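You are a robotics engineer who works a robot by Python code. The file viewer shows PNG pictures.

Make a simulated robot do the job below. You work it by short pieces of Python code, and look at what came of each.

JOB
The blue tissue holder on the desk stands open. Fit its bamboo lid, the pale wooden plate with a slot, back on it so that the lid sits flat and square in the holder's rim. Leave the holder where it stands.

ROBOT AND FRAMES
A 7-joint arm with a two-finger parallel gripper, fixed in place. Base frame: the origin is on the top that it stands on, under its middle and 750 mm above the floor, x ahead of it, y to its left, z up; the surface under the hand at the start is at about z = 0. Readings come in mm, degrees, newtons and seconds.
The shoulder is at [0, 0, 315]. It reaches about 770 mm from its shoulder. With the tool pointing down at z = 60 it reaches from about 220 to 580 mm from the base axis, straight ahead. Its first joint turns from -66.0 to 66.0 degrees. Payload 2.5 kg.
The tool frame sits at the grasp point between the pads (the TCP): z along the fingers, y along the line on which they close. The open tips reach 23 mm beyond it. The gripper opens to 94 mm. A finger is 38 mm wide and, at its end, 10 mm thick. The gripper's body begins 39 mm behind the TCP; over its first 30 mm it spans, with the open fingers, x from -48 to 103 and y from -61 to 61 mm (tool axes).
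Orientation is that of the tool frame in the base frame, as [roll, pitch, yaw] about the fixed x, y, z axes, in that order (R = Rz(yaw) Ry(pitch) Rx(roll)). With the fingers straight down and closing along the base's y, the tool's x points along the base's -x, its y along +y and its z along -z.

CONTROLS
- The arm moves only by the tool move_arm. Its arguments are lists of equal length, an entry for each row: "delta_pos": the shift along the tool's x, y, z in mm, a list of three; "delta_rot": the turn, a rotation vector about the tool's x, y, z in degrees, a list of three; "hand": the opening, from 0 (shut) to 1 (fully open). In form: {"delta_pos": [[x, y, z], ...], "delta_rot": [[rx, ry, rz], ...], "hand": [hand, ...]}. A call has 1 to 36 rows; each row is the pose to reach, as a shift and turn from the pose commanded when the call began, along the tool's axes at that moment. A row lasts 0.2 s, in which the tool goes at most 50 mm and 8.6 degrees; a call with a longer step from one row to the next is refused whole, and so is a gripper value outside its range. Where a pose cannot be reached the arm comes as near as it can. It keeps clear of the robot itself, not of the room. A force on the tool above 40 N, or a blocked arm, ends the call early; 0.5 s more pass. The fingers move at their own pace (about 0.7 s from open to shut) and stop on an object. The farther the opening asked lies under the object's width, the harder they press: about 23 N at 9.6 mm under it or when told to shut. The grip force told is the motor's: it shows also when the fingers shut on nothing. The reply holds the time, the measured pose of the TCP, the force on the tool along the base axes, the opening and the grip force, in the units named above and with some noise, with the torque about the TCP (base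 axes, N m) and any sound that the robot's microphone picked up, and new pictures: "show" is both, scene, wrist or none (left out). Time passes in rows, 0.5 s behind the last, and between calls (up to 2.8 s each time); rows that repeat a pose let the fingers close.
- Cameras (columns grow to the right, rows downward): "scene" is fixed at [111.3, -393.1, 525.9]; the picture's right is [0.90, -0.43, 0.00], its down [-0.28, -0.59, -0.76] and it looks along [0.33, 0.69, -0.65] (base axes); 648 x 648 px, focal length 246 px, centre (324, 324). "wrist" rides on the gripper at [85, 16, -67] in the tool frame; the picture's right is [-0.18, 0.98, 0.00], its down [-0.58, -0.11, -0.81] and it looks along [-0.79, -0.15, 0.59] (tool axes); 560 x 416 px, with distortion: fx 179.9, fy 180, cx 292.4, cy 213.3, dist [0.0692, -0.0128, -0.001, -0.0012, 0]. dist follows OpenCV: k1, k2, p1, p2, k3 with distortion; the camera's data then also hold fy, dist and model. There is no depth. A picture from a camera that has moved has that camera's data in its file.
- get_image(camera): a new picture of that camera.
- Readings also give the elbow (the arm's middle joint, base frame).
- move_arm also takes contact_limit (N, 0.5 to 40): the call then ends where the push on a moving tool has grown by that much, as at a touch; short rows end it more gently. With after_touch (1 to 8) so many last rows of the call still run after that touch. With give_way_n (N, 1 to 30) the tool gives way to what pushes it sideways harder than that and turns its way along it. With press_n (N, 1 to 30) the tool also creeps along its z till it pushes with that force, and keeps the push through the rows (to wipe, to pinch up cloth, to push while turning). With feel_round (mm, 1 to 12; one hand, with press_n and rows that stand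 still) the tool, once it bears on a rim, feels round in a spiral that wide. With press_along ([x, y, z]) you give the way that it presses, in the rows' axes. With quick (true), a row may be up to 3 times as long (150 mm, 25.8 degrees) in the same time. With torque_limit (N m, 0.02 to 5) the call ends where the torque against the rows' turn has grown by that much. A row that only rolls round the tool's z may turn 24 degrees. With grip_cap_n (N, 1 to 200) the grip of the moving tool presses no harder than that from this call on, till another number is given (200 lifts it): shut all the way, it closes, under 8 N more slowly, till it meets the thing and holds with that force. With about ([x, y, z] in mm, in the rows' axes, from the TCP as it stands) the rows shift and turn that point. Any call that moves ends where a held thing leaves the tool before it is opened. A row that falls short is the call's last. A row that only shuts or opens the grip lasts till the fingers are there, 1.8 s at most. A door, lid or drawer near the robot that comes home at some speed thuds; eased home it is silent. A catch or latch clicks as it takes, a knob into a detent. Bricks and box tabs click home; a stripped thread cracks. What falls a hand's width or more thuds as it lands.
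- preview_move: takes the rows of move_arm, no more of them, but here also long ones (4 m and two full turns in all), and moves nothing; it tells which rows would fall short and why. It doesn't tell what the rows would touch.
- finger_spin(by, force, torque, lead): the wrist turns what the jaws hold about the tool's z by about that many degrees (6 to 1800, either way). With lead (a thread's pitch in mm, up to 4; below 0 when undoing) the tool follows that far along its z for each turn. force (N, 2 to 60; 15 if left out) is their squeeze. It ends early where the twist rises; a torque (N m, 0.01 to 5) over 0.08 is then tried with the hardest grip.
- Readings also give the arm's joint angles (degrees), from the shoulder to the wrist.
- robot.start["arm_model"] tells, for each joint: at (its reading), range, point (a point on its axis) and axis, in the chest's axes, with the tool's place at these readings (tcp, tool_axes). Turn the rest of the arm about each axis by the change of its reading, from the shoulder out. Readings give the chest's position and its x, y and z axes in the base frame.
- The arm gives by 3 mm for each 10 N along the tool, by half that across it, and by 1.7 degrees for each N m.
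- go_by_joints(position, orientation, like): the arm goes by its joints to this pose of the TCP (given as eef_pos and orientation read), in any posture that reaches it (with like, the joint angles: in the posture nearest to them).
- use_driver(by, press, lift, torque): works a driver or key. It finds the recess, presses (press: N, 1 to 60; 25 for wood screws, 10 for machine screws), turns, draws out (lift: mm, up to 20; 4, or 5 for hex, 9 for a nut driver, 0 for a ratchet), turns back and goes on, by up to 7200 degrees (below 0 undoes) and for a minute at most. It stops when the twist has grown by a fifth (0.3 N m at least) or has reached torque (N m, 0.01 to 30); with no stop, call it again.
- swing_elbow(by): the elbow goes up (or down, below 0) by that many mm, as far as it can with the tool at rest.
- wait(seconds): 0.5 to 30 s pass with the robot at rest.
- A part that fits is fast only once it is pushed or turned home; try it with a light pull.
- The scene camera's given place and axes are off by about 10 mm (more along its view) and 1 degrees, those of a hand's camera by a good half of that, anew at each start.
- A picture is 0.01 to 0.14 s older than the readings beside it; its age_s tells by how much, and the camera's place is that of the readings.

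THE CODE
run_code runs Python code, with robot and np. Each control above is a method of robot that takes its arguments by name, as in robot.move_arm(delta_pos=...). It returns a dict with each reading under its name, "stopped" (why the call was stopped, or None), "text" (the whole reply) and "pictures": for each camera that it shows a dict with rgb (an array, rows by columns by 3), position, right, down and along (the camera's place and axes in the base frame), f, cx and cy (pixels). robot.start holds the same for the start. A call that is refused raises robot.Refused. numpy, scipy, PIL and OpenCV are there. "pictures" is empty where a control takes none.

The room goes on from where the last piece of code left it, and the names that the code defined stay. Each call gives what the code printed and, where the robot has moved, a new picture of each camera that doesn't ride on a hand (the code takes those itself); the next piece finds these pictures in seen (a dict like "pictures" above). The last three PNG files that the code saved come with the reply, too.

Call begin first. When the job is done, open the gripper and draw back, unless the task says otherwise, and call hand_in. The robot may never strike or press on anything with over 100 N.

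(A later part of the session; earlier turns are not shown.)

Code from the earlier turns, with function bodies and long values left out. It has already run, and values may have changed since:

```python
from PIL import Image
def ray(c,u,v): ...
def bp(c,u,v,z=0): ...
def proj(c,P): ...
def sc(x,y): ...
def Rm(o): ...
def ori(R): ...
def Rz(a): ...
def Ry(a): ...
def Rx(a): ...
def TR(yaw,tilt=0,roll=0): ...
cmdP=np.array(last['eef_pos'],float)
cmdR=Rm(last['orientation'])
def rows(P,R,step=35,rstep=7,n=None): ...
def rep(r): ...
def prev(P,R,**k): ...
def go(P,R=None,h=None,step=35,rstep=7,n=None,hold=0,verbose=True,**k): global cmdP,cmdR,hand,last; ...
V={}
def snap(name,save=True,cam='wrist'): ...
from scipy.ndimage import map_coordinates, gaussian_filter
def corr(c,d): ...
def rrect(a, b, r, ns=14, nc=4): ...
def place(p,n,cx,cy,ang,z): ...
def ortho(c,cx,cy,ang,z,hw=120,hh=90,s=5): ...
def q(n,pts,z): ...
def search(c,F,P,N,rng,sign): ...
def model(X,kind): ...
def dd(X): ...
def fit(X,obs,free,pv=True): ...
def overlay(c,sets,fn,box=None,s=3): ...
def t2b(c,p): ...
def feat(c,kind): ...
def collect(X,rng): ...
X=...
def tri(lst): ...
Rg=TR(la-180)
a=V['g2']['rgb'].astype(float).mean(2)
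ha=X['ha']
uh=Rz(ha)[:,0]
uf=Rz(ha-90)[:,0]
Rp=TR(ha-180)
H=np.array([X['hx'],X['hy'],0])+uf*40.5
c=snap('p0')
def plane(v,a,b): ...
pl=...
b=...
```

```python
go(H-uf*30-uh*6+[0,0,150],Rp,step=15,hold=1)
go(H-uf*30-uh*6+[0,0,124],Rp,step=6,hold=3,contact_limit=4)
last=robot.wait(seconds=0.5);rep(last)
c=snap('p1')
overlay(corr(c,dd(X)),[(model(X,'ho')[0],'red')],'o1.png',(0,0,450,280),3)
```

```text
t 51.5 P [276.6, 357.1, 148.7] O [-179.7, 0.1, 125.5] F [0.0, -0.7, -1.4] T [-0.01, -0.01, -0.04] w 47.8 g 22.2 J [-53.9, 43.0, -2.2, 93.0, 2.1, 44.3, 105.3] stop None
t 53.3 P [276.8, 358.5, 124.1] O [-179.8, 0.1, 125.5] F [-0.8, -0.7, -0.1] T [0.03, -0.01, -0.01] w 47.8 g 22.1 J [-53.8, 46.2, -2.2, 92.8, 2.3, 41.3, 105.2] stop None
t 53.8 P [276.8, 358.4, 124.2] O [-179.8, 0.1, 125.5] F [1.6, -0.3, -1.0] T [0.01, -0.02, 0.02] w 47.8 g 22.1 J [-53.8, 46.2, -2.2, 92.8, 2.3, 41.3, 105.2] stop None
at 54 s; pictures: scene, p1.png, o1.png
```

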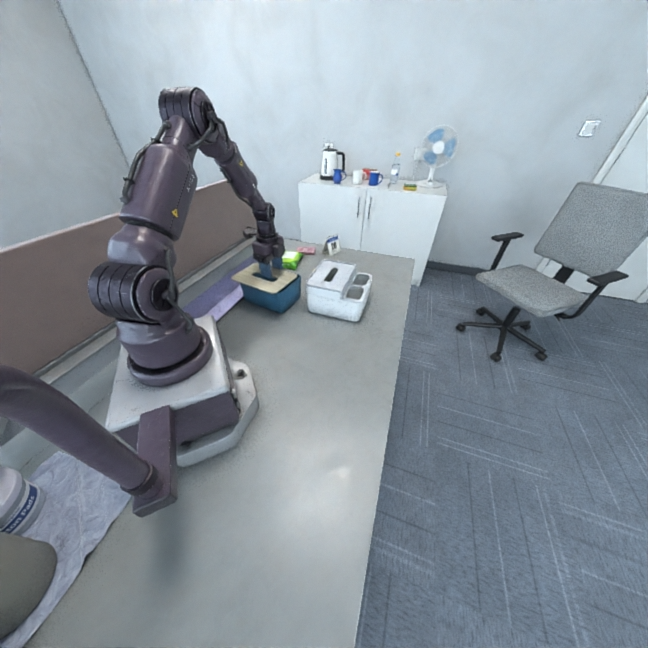

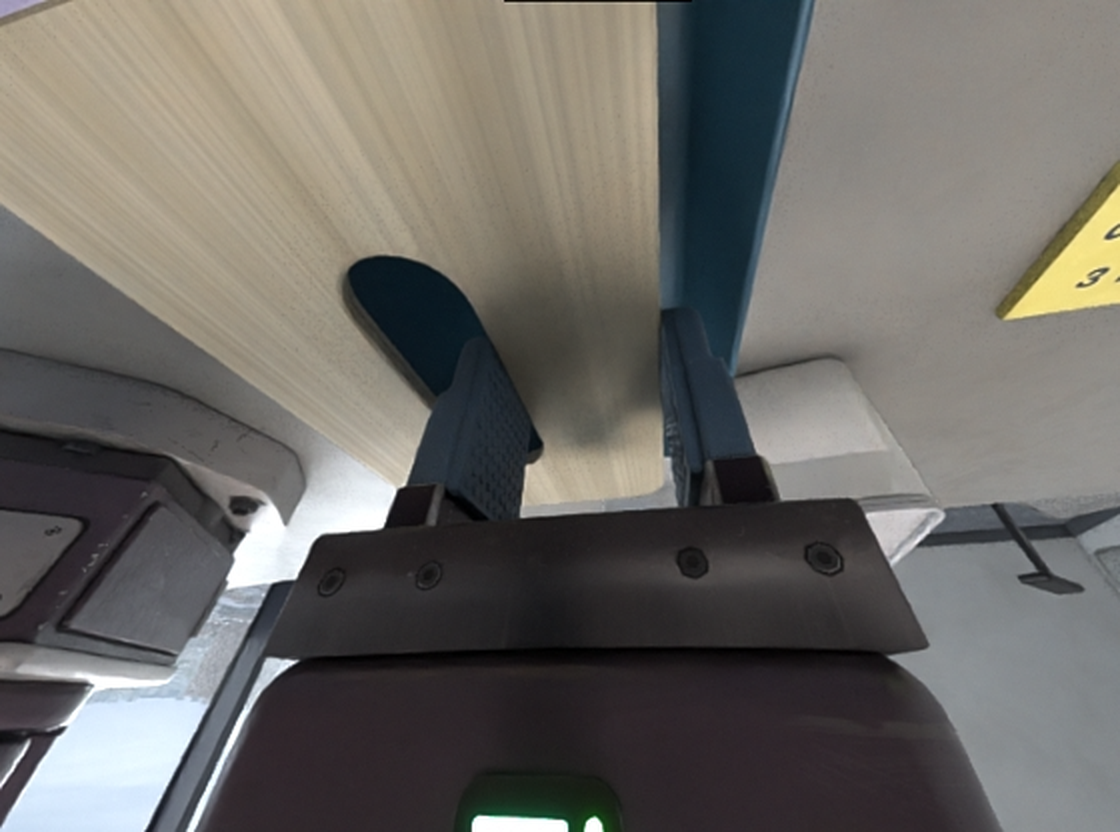

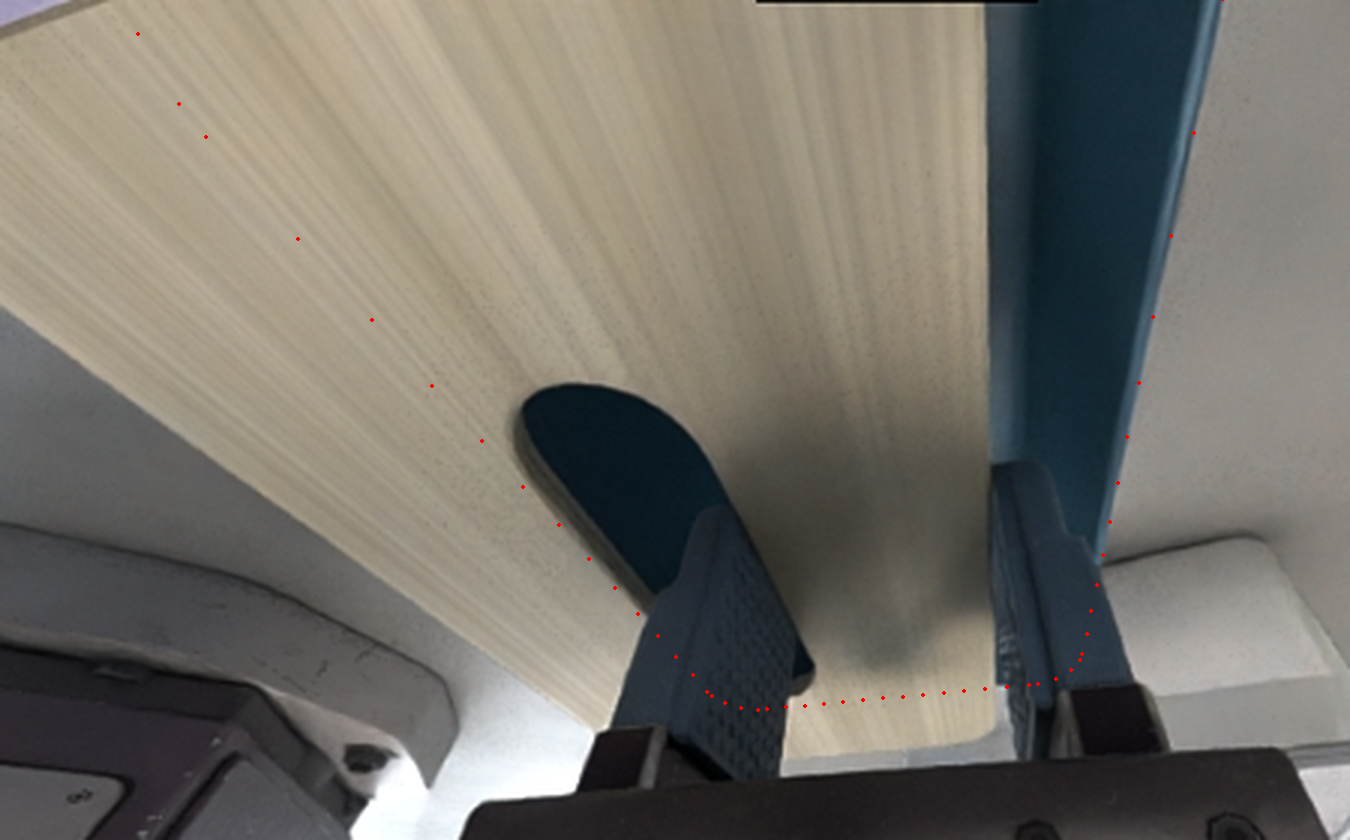

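```python
go(H+uf*12-uh*5+[0,0,118],Rp,step=8,hold=3,contact_limit=4)
last=robot.wait(seconds=0.5);rep(last)
c=snap('p2',save=False)
overlay(corr(c,dd(X)),[(model(X,'ho')[0],'red')],'o1.png',(0,0,450,280),3)
go(H-uf*6-uh*5+[0,0,117],Rp,step=5,hold=3,contact_limit=4)
last=robot.wait(seconds=0.5);rep(last)
c=snap('p3',save=False)
overlay(corr(c,dd(X)),[(model(X,'ho')[0],'red')],'o2.png',(0,0,450,280),3)
```

```text
t 56.2 P [310.2, 383.0, 116.2] O [-179.8, 0.1, 125.5] F [0.0, -0.2, -0.5] T [0.01, -0.03, -0.02] w 47.8 g 22.6 J [-52.4, 53.0, -2.3, 80.4, 2.4, 46.9, 104.0] stop None
t 56.8 P [310.2, 383.0, 116.3] O [-179.8, 0.1, 125.5] F [-0.5, 0.0, -0.9] T [0.04, -0.08, 0.01] w 47.8 g 22.3 J [-52.4, 53.0, -2.3, 80.4, 2.4, 46.9, 104.0] stop None
t 58.3 P [295.9, 372.6, 116.2] O [-179.7, 0.1, 125.5] F [0.2, -0.7, -1.3] T [0.02, -0.03, 0.0] w 47.8 g 21.5 J [-53.2, 50.6, -2.3, 85.7, 2.5, 44.0, 104.5] stop None
t 58.8 P [296.0, 372.7, 116.2] O [-179.8, 0.1, 125.5] F [0.4, 0.1, -1.3] T [0.03, -0.04, 0.02] w 47.8 g 22.4 J [-53.2, 50.6, -2.3, 85.7, 2.5, 44.0, 104.5] stop None
at 59 s; pictures: scene, o1.png, o2.png
```

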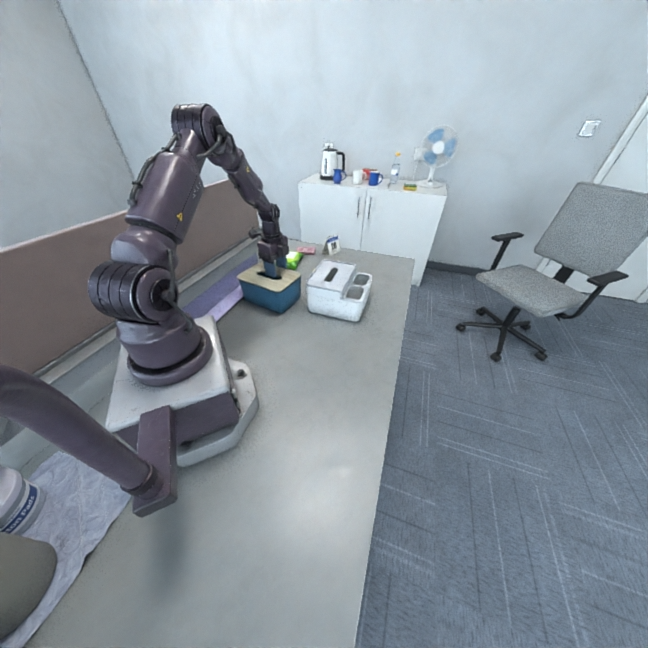

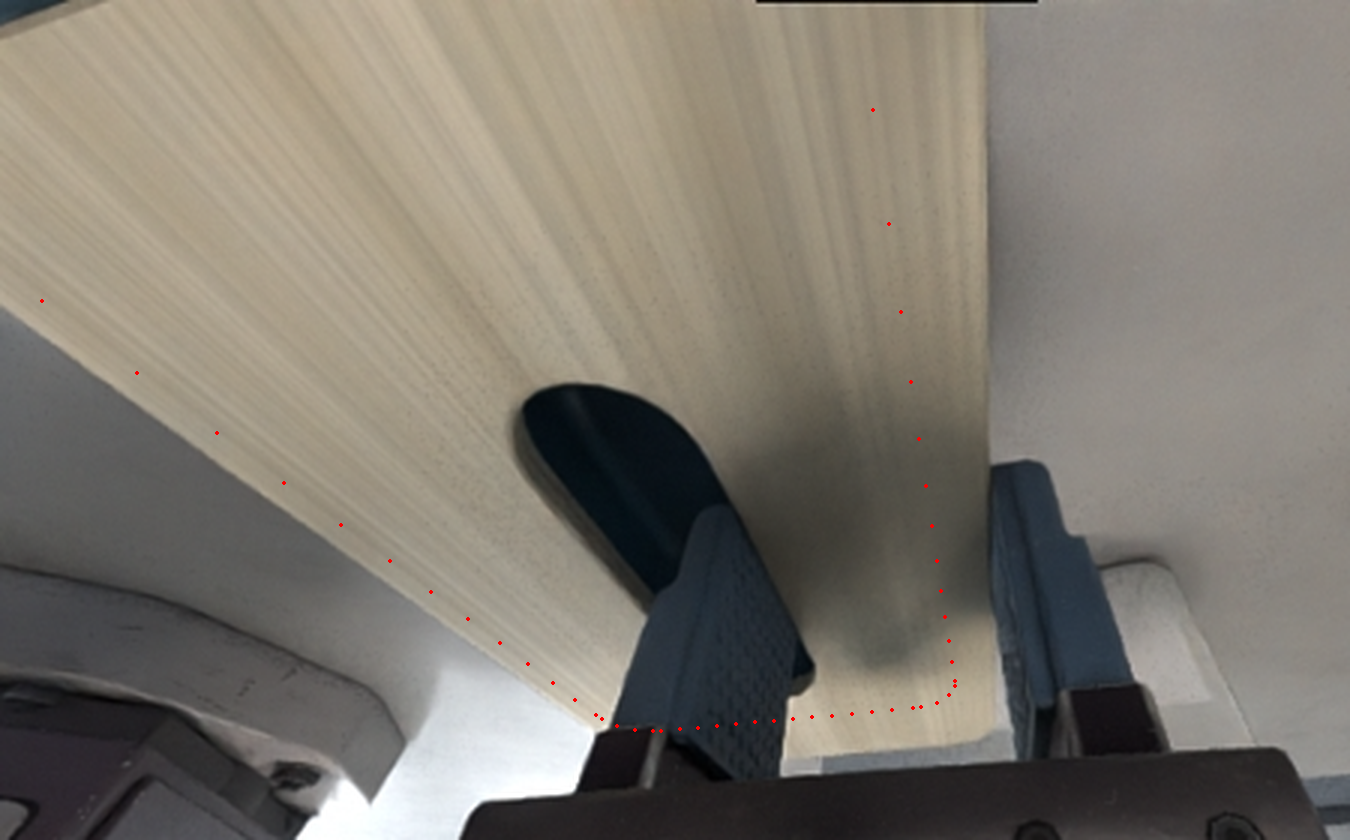

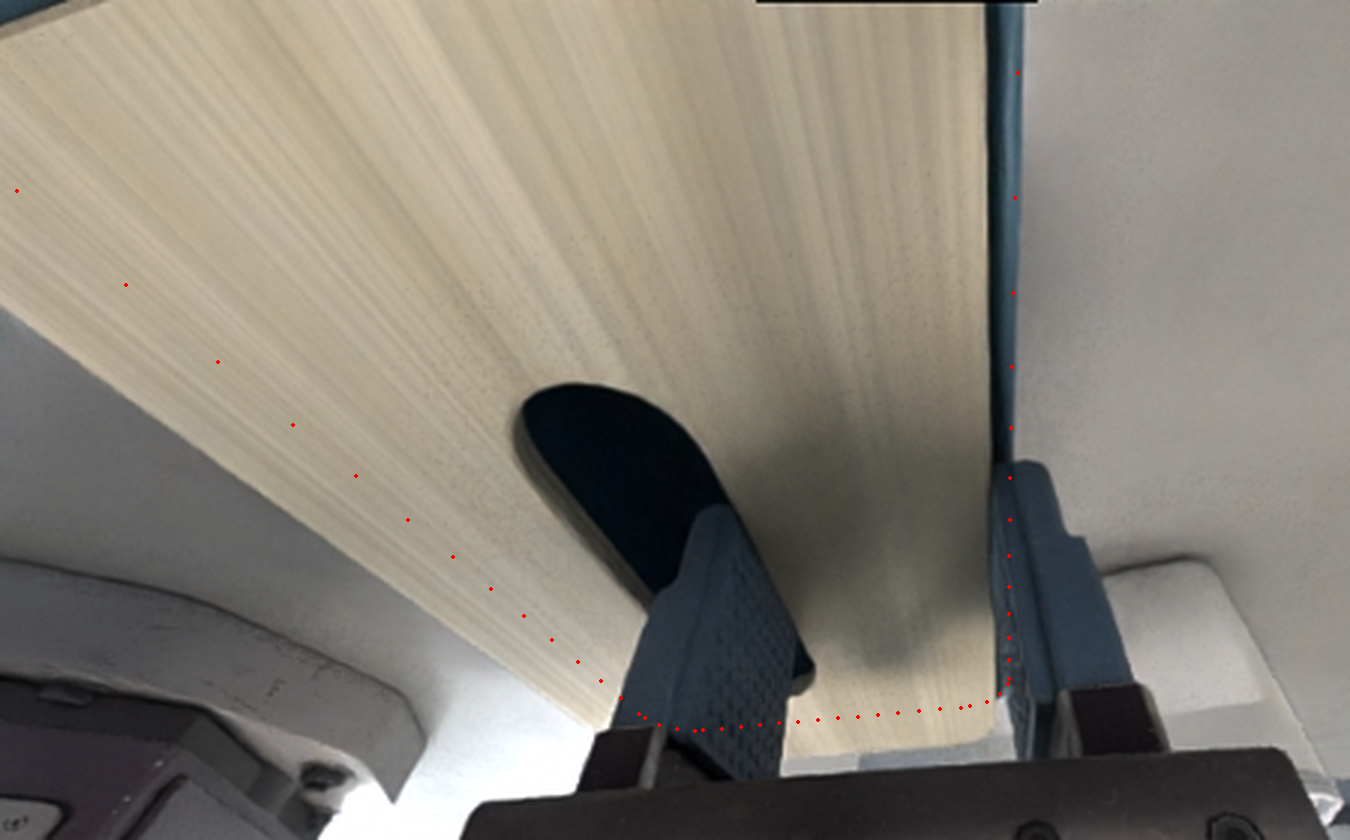

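```python
def hf(P):
    P=np.atleast_2d(P)-[X['hx'],X['hy'],0];return np.c_[P@uh,P@uf,P[:,2]]
def edge_row(F,v,u0,u1,sign):
    us=np.arange(u0,u1,.05);pr=sum(map_coordinates(F,[us*0+v+k,us],order=3,prefilter=False) for k in(-1,0,1));return us[np.argmax(sign*np.gradient(pr))]
def edge_col(F,u,v0,v1,sign):
    vs=np.arange(v0,v1,.05);pr=map_coordinates(F,[vs,vs*0+u],order=3,prefilter=False,mode='nearest');return vs[np.argmax(sign*np.gradient(pr))]
for nm in ['p3']:
    c=corr(V[nm],dd(X));zt=c['P'][2]-24.2+8
    Fl=feat(c,'lid');Fr=gaussian_filter(c['rgb'][...,0].astype(float),.5)
    print('TCP',hf(c['P']),'cam',hf(c['position']))
    for v in range(6,150,15):
        a=edge_row(Fr,v,324,334,-1);b=edge_row(Fr,v,334,348,1)
        print(v,np.round(hf(bp(c,a,v,zt-2))[0],2).tolist(),np.round(hf(bp(c,b,v,86.5))[0],2).tolist())
    for u in range(1,24,4):
        a=edge_col(Fl,u,0,16,1);print('near end',u,round(a,1),np.round(hf(bp(c,u,a,zt-2))[0],2).tolist())
    for u in range(265,320,10):
        a=edge_col(Fl,u,243,258,-1);print('far end',u,round(a,1),np.round(hf(bp(c,u,a,zt))[0],2).tolist())
    for u in range(10,190,30):
        v0=103+u*.715;a=edge_col(Fl,u,v0-8,v0+8,-1);print('other side',u,round(a,1),np.round(hf(bp(c,u,a,zt))[0],2).tolist())
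    for u in range(182,202,4):
        a=edge_col(Fl,u,122,136,-1);print('slot end',u,round(a,1),np.round(hf(bp(c,u,a,zt))[0],2).tolist())
Image.fromarray(np.vstack([V[n]['rgb'][:25,:70] for n in ['g2','p1','p2','p3']])).resize((980,1400),Image.BICUBIC).save('o1.png')
```

```text
TCP [[ -3.7  35.9 116.2]] cam [[ 80.1  52.1 179.5]]
6 [68.53, 59.88, 98.0] [66.05, 65.2, 86.5]
21 [65.58, 60.01, 98.0] [62.7, 65.26, 86.5]
36 [62.39, 59.92, 98.0] [59.02, 65.31, 86.5]
51 [58.84, 59.95, 98.0] [54.96, 65.4, 86.5]
66 [54.91, 59.89, 98.0] [50.43, 65.51, 86.5]
81 [50.5, 59.85, 98.0] [45.42, 65.35, 86.5]
96 [45.53, 59.78, 98.0] [39.77, 65.19, 86.5]
111 [39.87, 59.76, 98.0] [33.3, 65.19, 86.5]
126 [33.34, 59.89, 98.0] [25.89, 65.21, 86.5]
141 [25.85, 59.81, 98.0] [17.32, 65.2, 86.5]
near end 1 7.5 [84.9, -33.66, 98.0]
near end 5 5.9 [84.9, -32.06, 98.0]
near end 9 4.3 [84.91, -30.47, 98.0]
near end 13 3.0 [84.87, -28.98, 98.0]
near end 17 1.6 [84.86, -27.47, 98.0]
near end 21 0.8 [84.73, -26.15, 98.0]
far end 265 252.4 [-92.48, -11.43, 100.0]
far end 275 251.5 [-92.21, -0.3, 100.0]
far end 285 250.7 [-92.28, 10.56, 100.0]
far end 295 249.8 [-91.83, 21.35, 100.0]
far end 305 249.1 [-91.95, 31.84, 100.0]
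far end 315 248.5 [-92.28, 42.12, 100.0]
other side 10 109.0 [62.56, -66.98, 100.0]
other side 40 130.6 [53.35, -66.9, 100.0]
other side 70 152.5 [42.1, -67.25, 100.0]
other side 100 173.7 [28.4, -67.31, 100.0]
other side 130 194.7 [10.79, -67.26, 100.0]
other side 160 216.5 [-13.78, -67.85, 100.0]
slot end 182 128.6 [44.8, -5.56, 100.0]
slot end 186 127.9 [44.8, -3.62, 100.0]
slot end 190 127.4 [44.72, -1.73, 100.0]
slot end 194 127.6 [44.37, -0.05, 100.0]
slot end 198 127.6 [44.09, 1.69, 100.0]
at 59 s; pictures: o1.png
```

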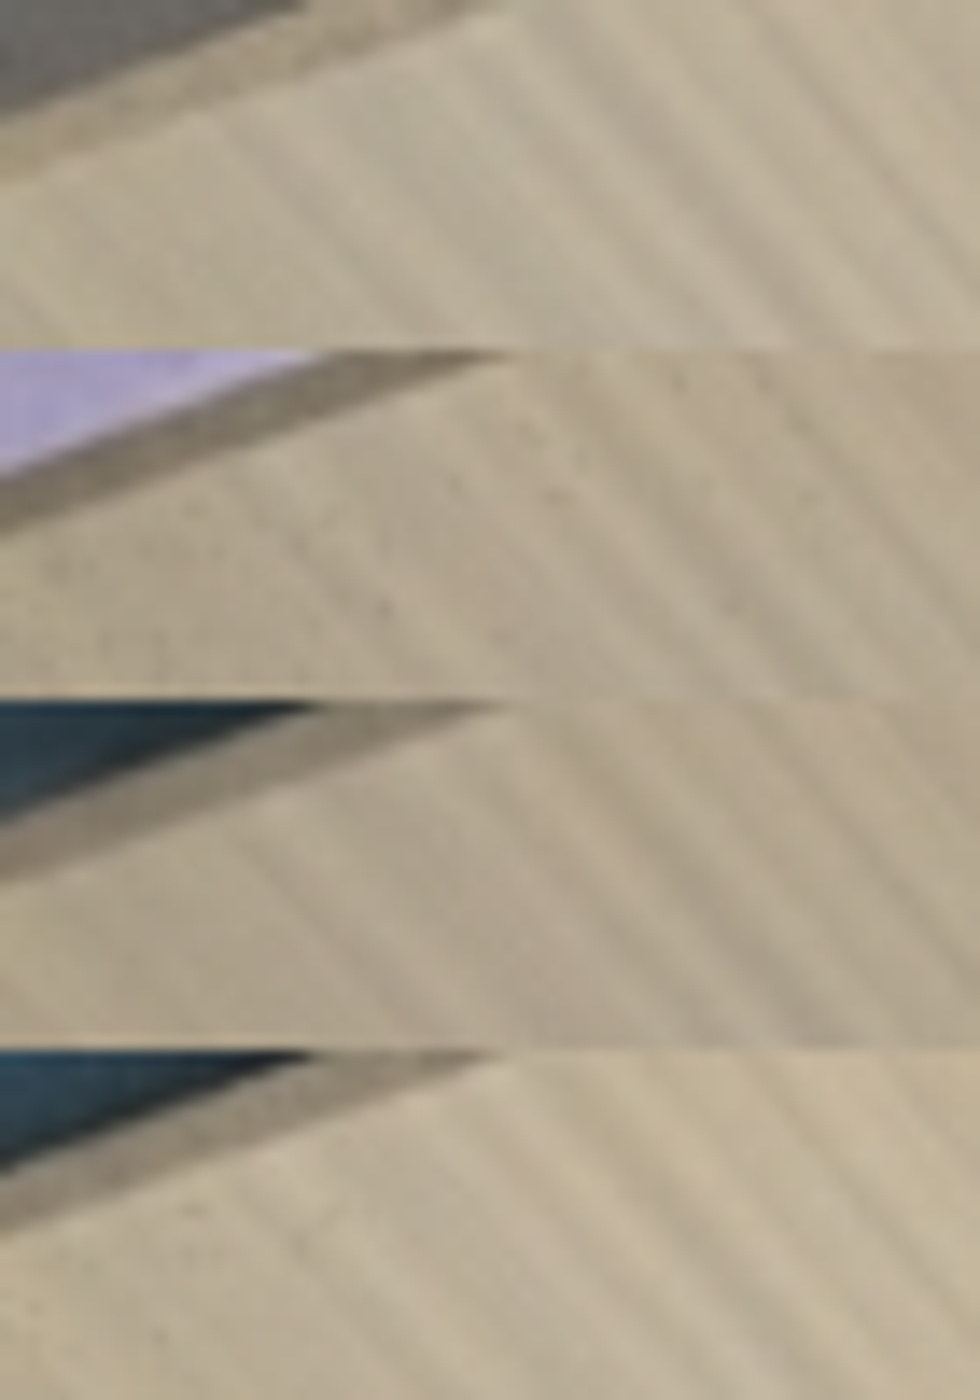

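```python
def tgt(a,b,z): return np.array([X['hx'],X['hy'],z])+uh*a+uf*b
def servo(a,b,z,tol=0.35,it=4,**k):
    global last
    for i in range(it):
        e=tgt(a,b,z)-np.array(last['eef_pos'])
        if np.abs(e).max()<tol: break
        go(cmdP+e*(1 if i==0 else .8),cmdR,n=2,hold=2,verbose=False,**k)
        print(np.round(hf(last['eef_pos'])[0],2).tolist(),last['orientation'],last['contact_force'],last['stopped'])
        if last['stopped']: break
servo(-1,40.8,115.5,contact_limit=4)
c=snap('p4',save=False)
overlay(corr(c,dd(X)),[(model(X,'ho')[0],'red')],'o2.png',(0,0,450,280),3)
Image.fromarray(np.vstack([V[n]['rgb'][:25,:70] for n in ['p3','p4']])).resize((980,700),Image.BICUBIC).save('o1.png')
```

```text
[-1.52, 40.09, 115.6] [-179.8, 0.1, 125.5] [0.2, 0.3, -0.3] None
[-0.5, 39.71, 115.6] [-179.8, 0.1, 125.5] [0.6, -0.3, -0.3] None
[-1.69, 40.33, 114.4] [-179.8, 0.1, 125.5] [0.5, 0.4, -0.1] None
[-1.44, 42.73, 115.6] [-179.7, 0.1, 125.5] [-0.2, 0.5, -0.7] None
at 63 s; pictures: scene, o2.png, o1.png
```

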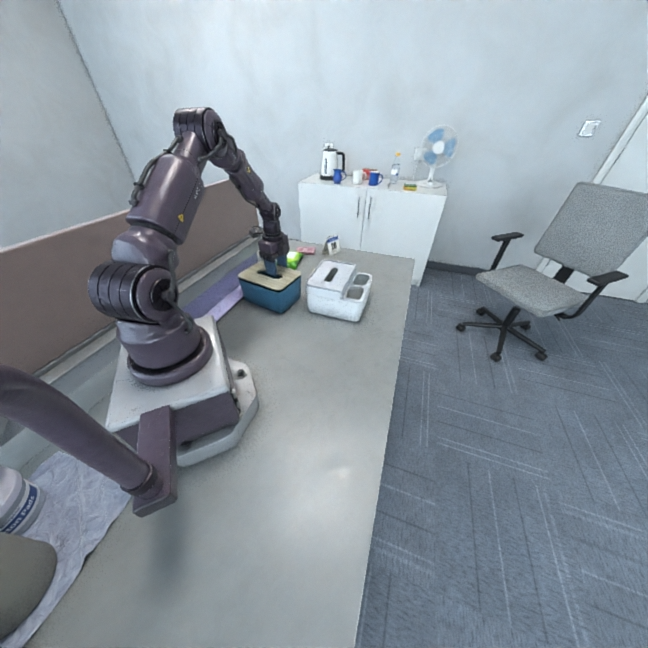

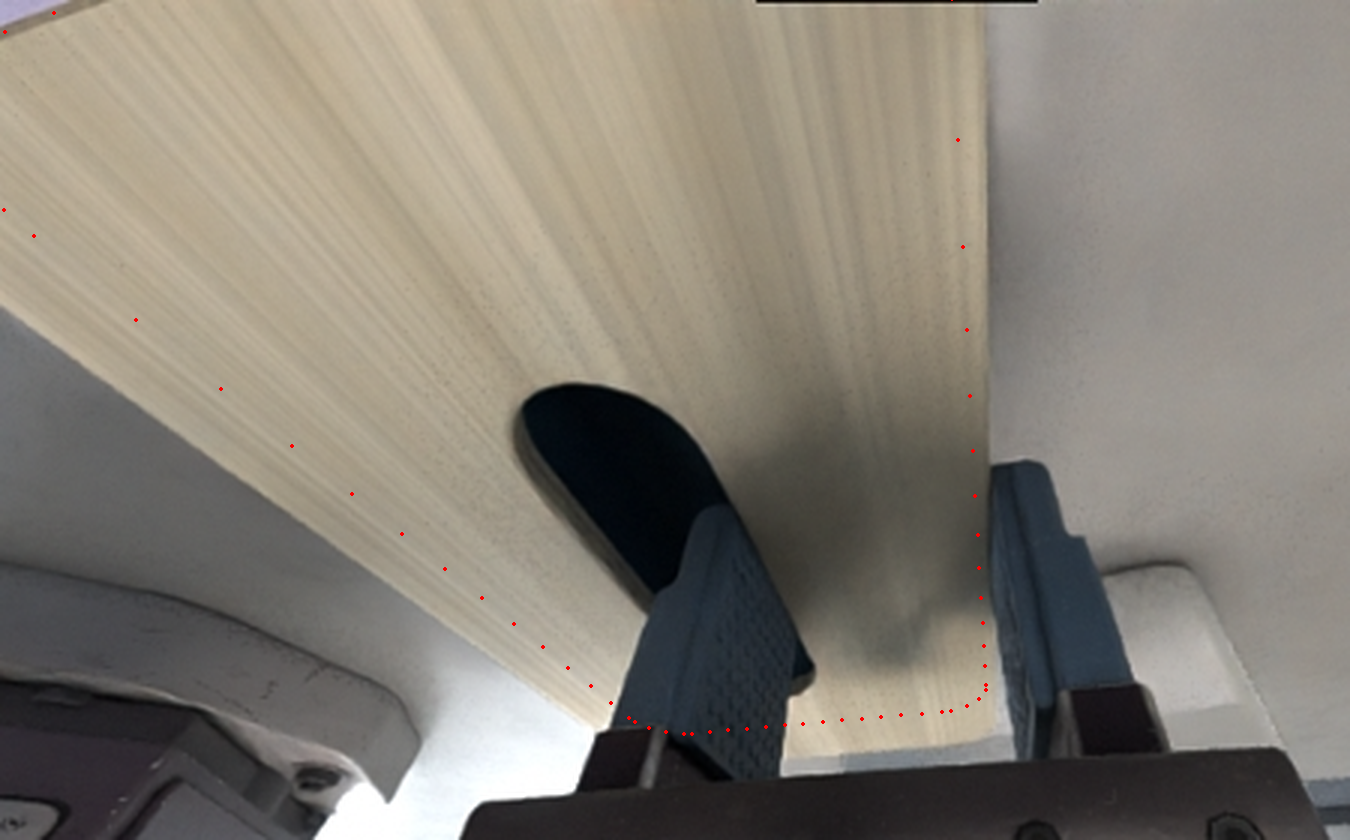

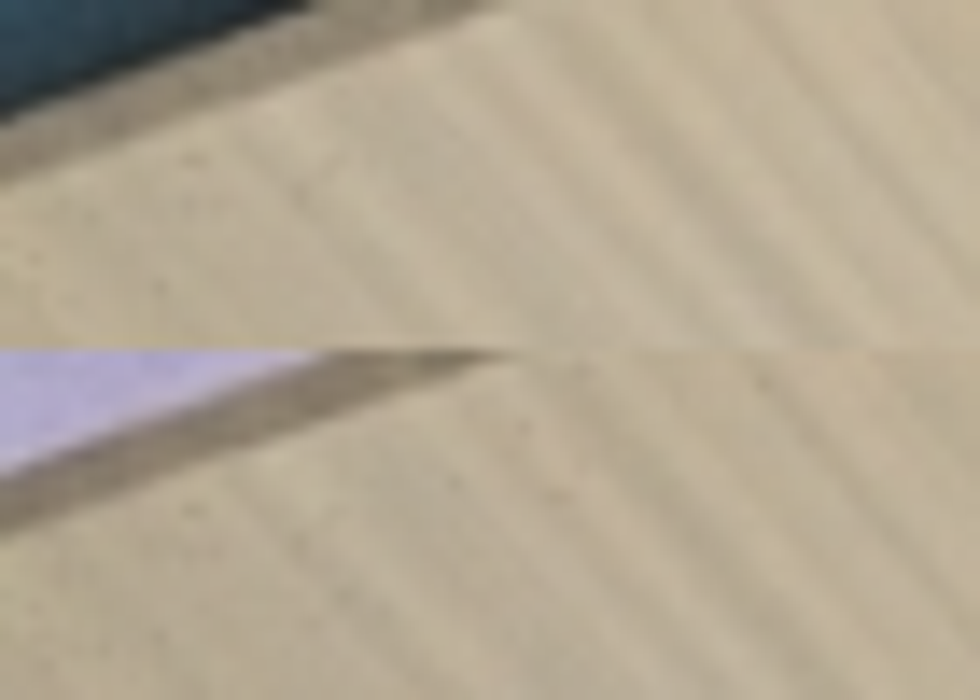

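```python
for n in ['g1','g2','g3','p0','p1','p2','p3','p4']:
    c=V[n];print(n,np.round((c['position']-c['P'])@c['R'],2).tolist(),np.round(hf(c['P'])[0],2).tolist(),np.round(hf(corr(c,dd(X))['position'])[0],2).tolist())
for i in range(2):
    last=robot.wait(seconds=0.5);print(np.round(hf(last['eef_pos'])[0],2).tolist(),last['orientation'])
c=snap('p5',save=False);print(np.round((c['position']-c['P'])@c['R'],2).tolist())
print(hf(cmdP))
c=corr(V['p4'],dd(X))
for u,v in [(0,0),(1,7.5),(17,1.6),(1,11.5)]: print(u,v,hf(bp(c,u,v,86.8)),hf(bp(c,u,v,97.5)))
```

```text
g1 [85.71, 15.67, -67.22] [-414.43, -320.89, 23.0] [-346.46, -266.84, 87.36]
g2 [83.62, 14.57, -67.25] [-413.95, -319.68, 24.2] [-347.34, -267.48, 88.56]
g3 [84.19, 15.02, -68.63] [-413.2, -320.37, 48.4] [-346.36, -267.5, 114.16]
p0 [85.52, 15.4, -68.0] [-0.47, 42.07, 203.5] [84.92, 58.08, 268.26]
p1 [84.58, 15.35, -65.5] [-4.15, 12.0, 124.2] [80.31, 27.96, 186.46]
p2 [83.58, 15.37, -67.9] [-3.61, 53.48, 116.3] [79.85, 69.45, 180.96]
p3 [83.96, 15.52, -66.5] [-3.71, 35.94, 116.2] [80.13, 52.07, 179.46]
p4 [86.19, 15.88, -68.63] [-1.44, 42.73, 115.6] [84.63, 59.34, 180.96]
[-1.5, 42.81, 115.6] [-179.8, 0.1, 125.5]
[-1.44, 42.73, 115.5] [-179.8, 0.1, 125.5]
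[86.19, 16.0, -68.71]
[[ -1.7  41.2 117. ]]
0 0 [[ 91.7 -38.1  86.8]] [[ 90.9 -27.   97.5]]
1 7.5 [[ 90.3 -40.1  86.8]] [[ 89.6 -28.8  97.5]]
17 1.6 [[ 90.2 -33.   86.8]] [[ 89.6 -22.5  97.5]]
1 11.5 [[ 89.5 -41.4  86.8]] [[ 89.  -30.   97.5]]
at 64 s; pictures: scene
```

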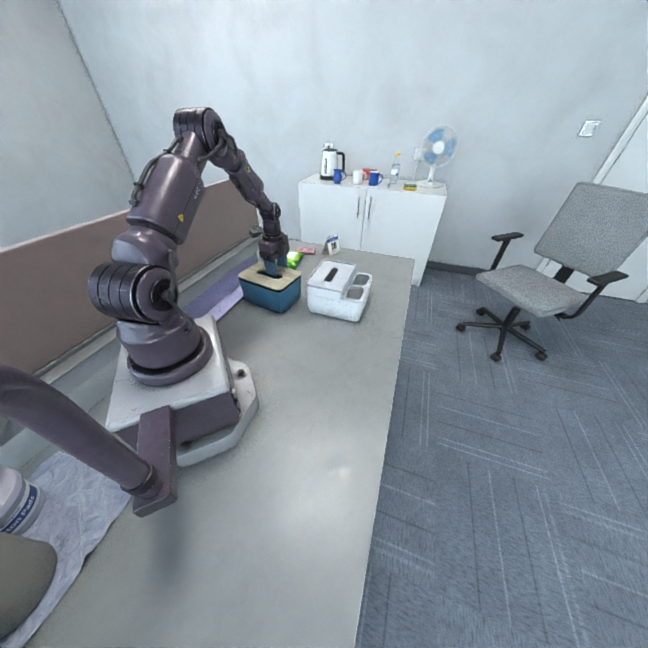

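```python
Mt=np.mean([V[n]['R'].T@np.c_[V[n]['right'],V[n]['down'],V[n]['along']] for n in V],0)
pt=np.mean([(V[n]['position']-V[n]['P'])@V[n]['R'] for n in V],0);print(pt)
def tcam(c):  # camera in the tool frame
    c=dict(c);c['position']=pt;c['right'],c['down'],c['along']=Mt.T;return corr(c,dd(X))
def gap(nm,zcmd,u1=348,u0=332):
    c=tcam(V[nm]);zr=zcmd-1-86.5;Fr=gaussian_filter(c['rgb'][...,0].astype(float),.5);o=[]
    for v in range(6,150,15):
        a=edge_row(Fr,v,324,334,-1);b=edge_row(Fr,v,u0,u1,1)
        A=bp(c,a,v,18);B=bp(c,b,v,zr);o.append([A[0],A[1],B[0],B[1]])
    o=np.array(o);fa=np.polyfit(o[:,0],o[:,1],1);fb=np.polyfit(o[:,2],o[:,3],1)
    print(nm,'lid y@45',round(np.polyval(fa,45),2),'rim y@45',round(np.polyval(fb,45),2),'slopes deg',np.round(np.degrees([fa[0],fb[0]]),2).tolist())
gap('p1',124,415,360);gap('p3',117)
go(tgt(-3.3,36.5,115),cmdR,n=2,hold=3,contact_limit=4)
c=snap('p6',save=False);gap('p6',115,u0=330)
print(hf(c['P']),hf(c['position']-c['R']@pt))
Image.fromarray(np.vstack([V[n]['rgb'][:25,:70] for n in ['p3','p6']])).resize((980,700),Image.BICUBIC).save('o1.png')
overlay(c,[],'o2.png',(280,0,400,260),5)
```

```text
[ 85.   15.9 -67.5]
p1 lid y@45 24.31 rim y@45 53.7 slopes deg [0.2, -0.05]
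p3 lid y@45 24.38 rim y@45 29.9 slopes deg [0.02, -0.04]
t 65.2 P [294.6, 375.1, 112.2] O [-179.8, 0.1, 125.5] F [-0.5, -0.7, -1.6] T [0.0, -0.01, 0.02] w 47.8 g 22.0 J [-53.3, 51.1, -2.4, 85.0, 2.6, 44.2, 104.5] stop None
p6 lid y@45 24.32 rim y@45 27.86 slopes deg [-0.02, -0.01]
[[ -0.9  36.2 112.2]] [[ -0.9  37.1 113.7]]
at 65 s; pictures: scene, o1.png, o2.png
```

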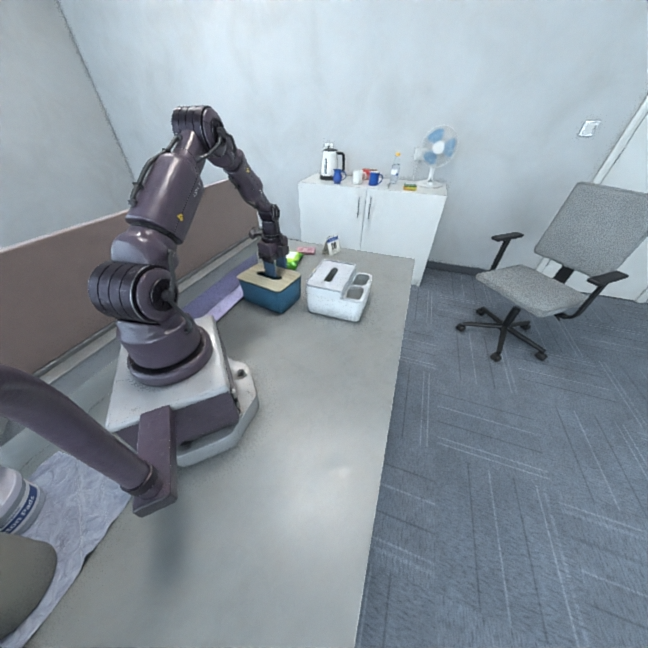

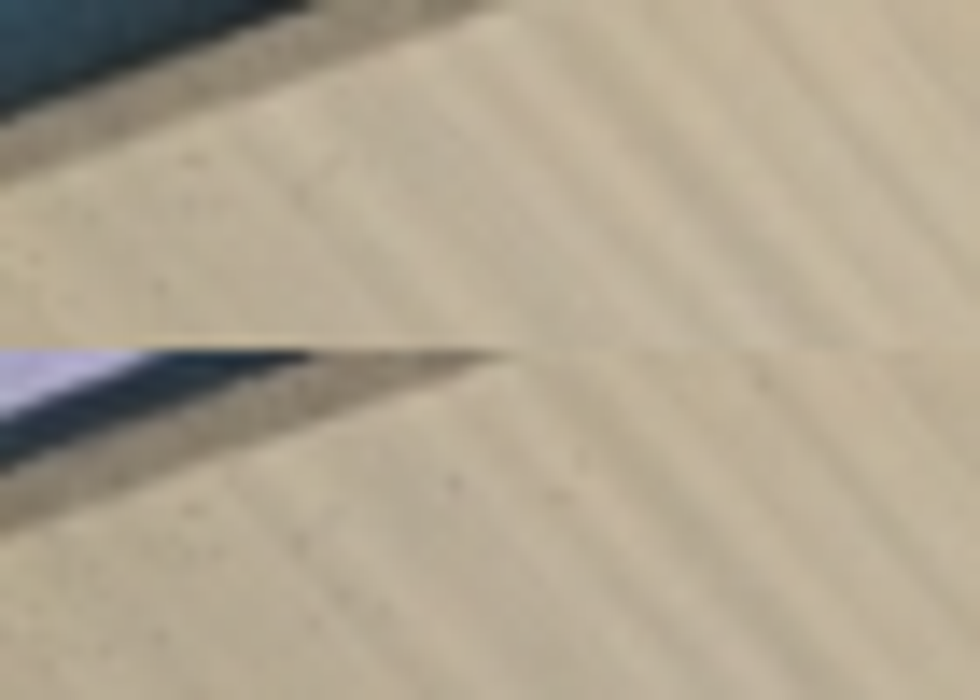

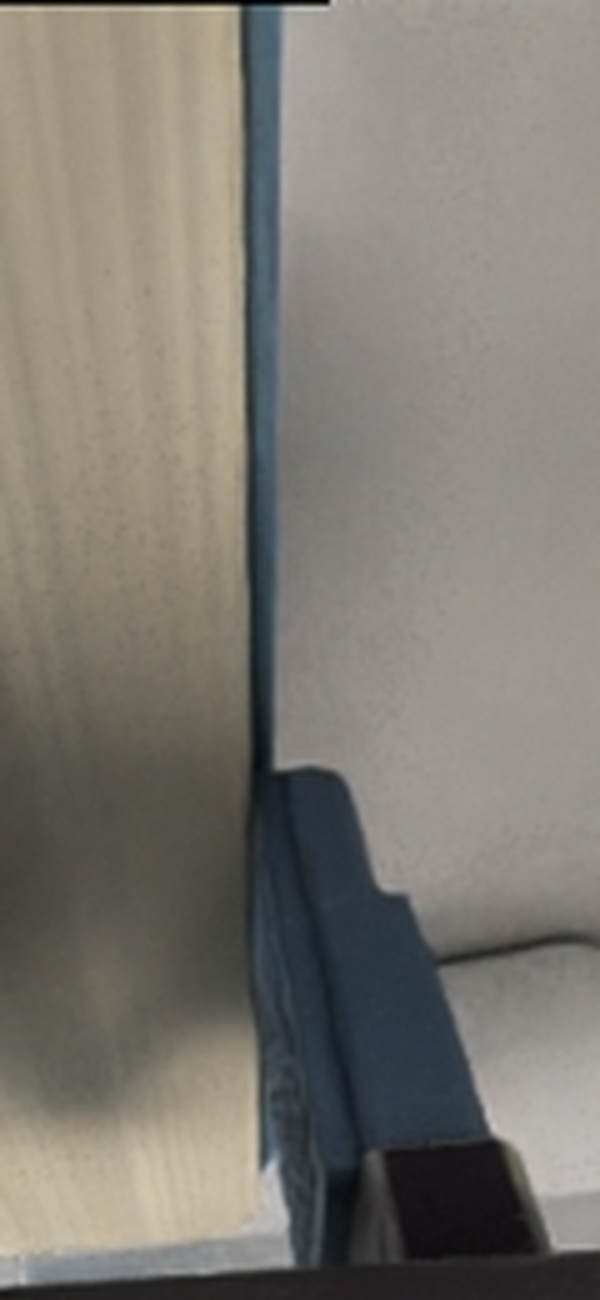

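```python
c=tcam(V['p6']);Fr=gaussian_filter(c['rgb'][...,0].astype(float),.4)
for u in (0,2,4,6):
    a=edge_col(Fr,u,4.5-u*.36,10-u*.36,1);b=edge_col(Fr,u,0,6.5-u*.36,-1)
    print(u,round(a,2),round(b,2),np.round(bp(c,u,a,18),2).tolist(),np.round(bp(c,u,b,28),2).tolist())
Fl=feat(c,'lid')
for zt in (15.5,16.2,17):
    print(zt,'far',np.mean([bp(c,u,edge_col(Fl,u,243,258,-1),zt)[0] for u in range(265,320,5)]).round(2),
      'side',np.round([bp(c,u,edge_col(Fl,u,103+u*.715-8,103+u*.715+8,-1),zt)[1] for u in range(10,190,30)],2).tolist())
```

```text
0 8.15 4.0 [89.49, -70.63, 18.0] [90.8, -79.87, 28.0]
2 7.33 3.4 [89.5, -69.82, 18.0] [90.77, -79.03, 28.0]
4 6.51 2.5 [89.5, -69.01, 18.0] [90.79, -78.11, 28.0]
6 5.64 1.7 [89.52, -68.18, 18.0] [90.79, -77.22, 28.0]
15.5 far -87.3 side [-102.59, -102.64, -102.81, -102.66, -102.89, -102.89]
16.2 far -88.81 side [-103.63, -103.68, -103.85, -103.7, -103.93, -103.94]
17 far -90.53 side [-104.82, -104.86, -105.04, -104.89, -105.12, -105.13]
at 65 s; pictures: none, as the robot has not moved
```

```python
go(tgt(-2.1,39.8,115),cmdR,n=2,hold=3,contact_limit=4)
c=snap('p7',save=False)
base=robot.wait(seconds=1.0);rep(base)
for z in (113.5,112.5,111.5,110.5,109.5,108.5,107.5,106.5):
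    r=go(tgt(-2.1,39.8,z),cmdR,n=1,hold=4,verbose=False)
    print(z,np.round(hf(r['eef_pos'])[0],1).tolist(),r['contact_force'],r['wrist_torque'],r['width'],r['stopped'])
    if r['stopped'] or r['contact_force'][2]>1.5: break
print(r['text'])
c=snap('p8')
```

```text
t 66.4 P [296.9, 376.3, 114.7] O [-179.8, 0.1, 125.5] F [-0.2, 0.5, -1.8] T [0.04, -0.03, -0.01] w 47.8 g 22.5 J [-53.4, 51.5, -2.4, 84.2, 2.6, 44.7, 104.6] stop None
t 67.4 P [296.9, 376.3, 114.7] O [-179.8, 0.1, 125.5] F [0.2, -0.4, -0.3] T [0.02, -0.02, -0.03] w 47.8 g 21.7 J [-53.4, 51.5, -2.4, 84.2, 2.6, 44.7, 104.6] stop None
113.5 [-1.0, 39.9, 113.2] [-0.4, -0.1, -1.4] [0.0, -0.07, -0.01] 47.8 None
112.5 [-1.2, 41.4, 112.0] [0.4, 0.1, -1.3] [0.01, -0.01, -0.01] 47.8 None
111.5 [-1.0, 40.8, 111.3] [0.0, -1.1, 0.0] [0.08, -0.06, -0.01] 47.8 None
110.5 [-1.2, 40.3, 111.2] [0.8, 1.5, 2.1] [0.13, -0.09, 0.0] 48.1 None
clock: 71.8
eef_pos: [298.1, 377.3, 111.2]
orientation: [179.9, -0.1, 125.4]
contact_force: [0.8, 1.5, 2.1]
mean force: [0.52, 0.85, 2.4]
wrist_torque: [0.13, -0.09, 0.0]
width: 48.1
gripper_force: 21.7
joint angles: [-53.2, 52.0, -2.4, 84.0, 2.6, 44.1, 104.5]
elbow: [152.4, 202.0, 477.1]
joints allow a turn about the tool's z of: [80.0, -320.0]
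chest position: [-0.0, 0.9, 315.5]
chest axes: [[1.0, 0.0, 0.0], [0.0, 1.0, 0.0], [0.0, 0.0, 1.0]]
at 72 s; pictures: scene, p8.png
```

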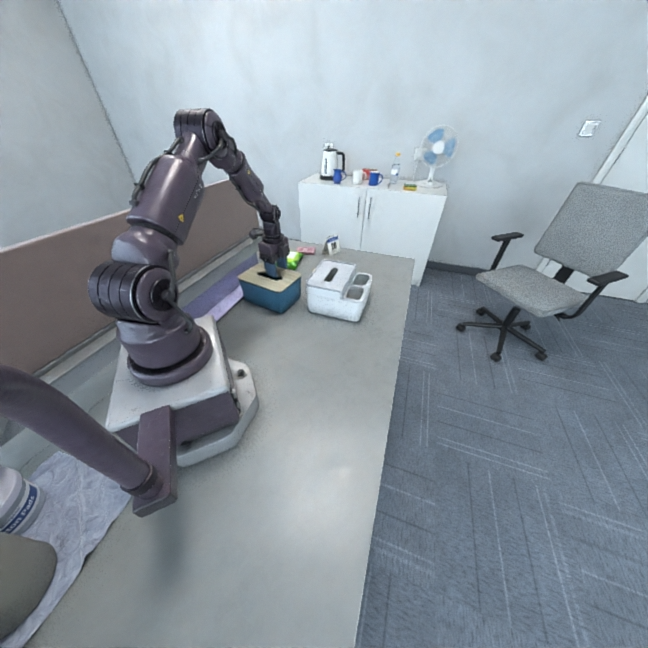

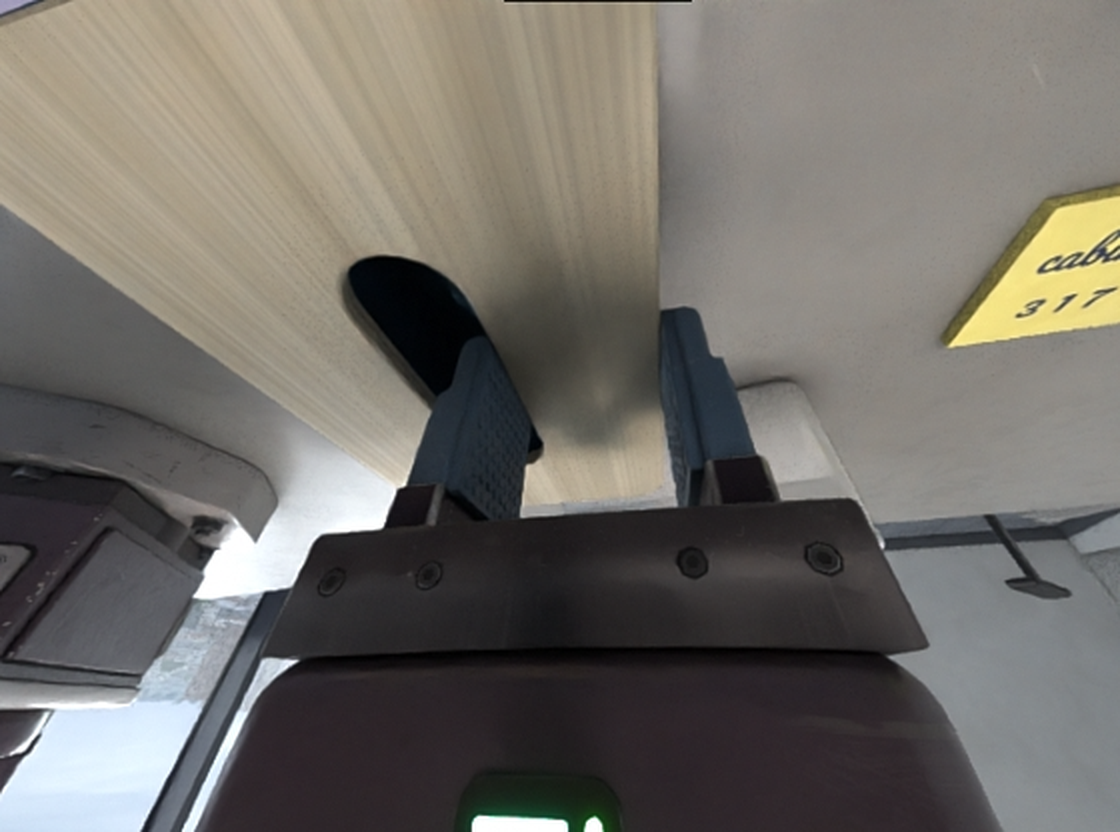

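```python
def mf(r):
    import re
    m=re.search(r'mean force: \[(.*?)\]',r['text']);f=np.array([float(x) for x in m.group(1).split(',')]) if m else np.array(r['contact_force'])
    t=np.array(r['wrist_torque'])
    return np.round([f@uh,f@uf,f[2]],2).tolist(),np.round([t@uh,t@uf,t[2]],2).tolist()
print('base',mf(base))
def stepto(a,b,z):
    r=go(tgt(a,b,z),cmdR,n=1,hold=5,verbose=False)
    print((a,b,z),np.round(hf(r['eef_pos'])[0],1).tolist(),mf(r),r['orientation'],r['width'],r['stopped']);return r
r=stepto(-2.1,40.5,111.0)
for z in (110.3,109.5,108.7,107.9,107.1,106.3):
    r=stepto(-2.1,40.5,z)
    if r['stopped'] or mf(r)[0][2]>2.0: break
c=snap('p9')
```

```text
base ([0.22, 0.07, -0.82], [-0.03, 0.0, -0.03])
(-2.1, 40.5, 111.0) [-1.3, 40.3, 111.2] ([0.9, 1.32, 2.51], [-0.1, 0.05, 0.0]) [179.9, -0.1, 125.4] 48.1 None
(-2.1, 40.5, 110.3) [-1.2, 40.3, 111.2] ([0.14, 0.03, 3.28], [-0.17, 0.06, 0.0]) [-180.0, 0.0, 125.4] 47.6 None
at 74 s; pictures: scene, p9.png
```

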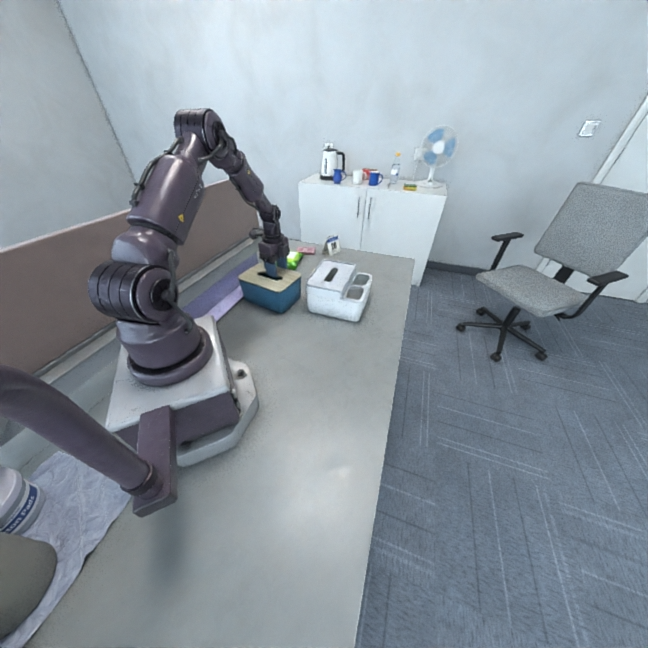

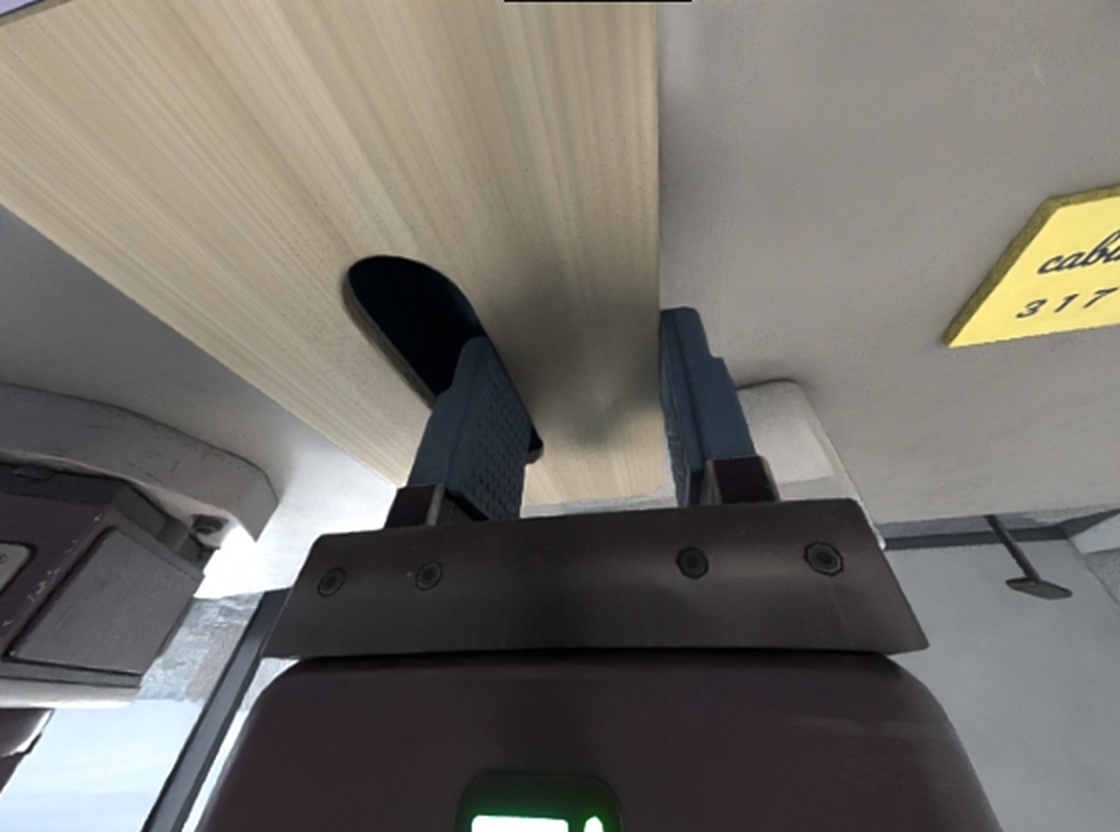

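```python
r=stepto(-2.1,40.5,113)
r=stepto(-2.1,41.0,113)
for z in (112,111.2,110.4,109.6,108.8,108,107.2,106.4):
    r=stepto(-2.1,41.0,z)
    if r['stopped'] or mf(r)[0][2]>2.0: break
c=snap('p10')
```

```text
(-2.1, 40.5, 113) [-1.6, 42.1, 111.3] ([-0.08, 0.01, -0.58], [-0.03, 0.0, -0.01]) [-179.8, 0.0, 125.4] 47.6 None
(-2.1, 41.0, 113) [-1.6, 42.1, 111.4] ([0.11, -0.15, -0.88], [-0.01, -0.02, -0.02]) [-179.9, 0.0, 125.4] 47.6 None
(-2.1, 41.0, 112) [-1.6, 42.1, 110.8] ([0.03, 0.15, -0.72], [-0.02, -0.01, 0.03]) [-179.9, 0.0, 125.4] 47.6 None
(-2.1, 41.0, 111.2) [-1.2, 41.4, 108.5] ([0.03, -0.13, -0.82], [-0.03, -0.04, -0.04]) [-179.9, 0.0, 125.4] 47.6 None
(-2.1, 41.0, 110.4) [-1.2, 41.5, 108.2] ([0.09, 0.05, -1.07], [-0.04, 0.02, 0.05]) [-179.9, 0.0, 125.4] 47.6 None
(-2.1, 41.0, 109.6) [-1.1, 41.2, 110.0] ([0.04, 0.17, 0.8], [-0.1, 0.07, -0.01]) [-179.8, -0.1, 125.4] 47.6 None
(-2.1, 41.0, 108.8) [-1.2, 41.2, 109.3] ([-0.11, -0.72, 2.74], [-0.1, 0.11, 0.04]) [-180.0, -0.1, 125.5] 47.6 None
at 84 s; pictures: scene, p10.png
```

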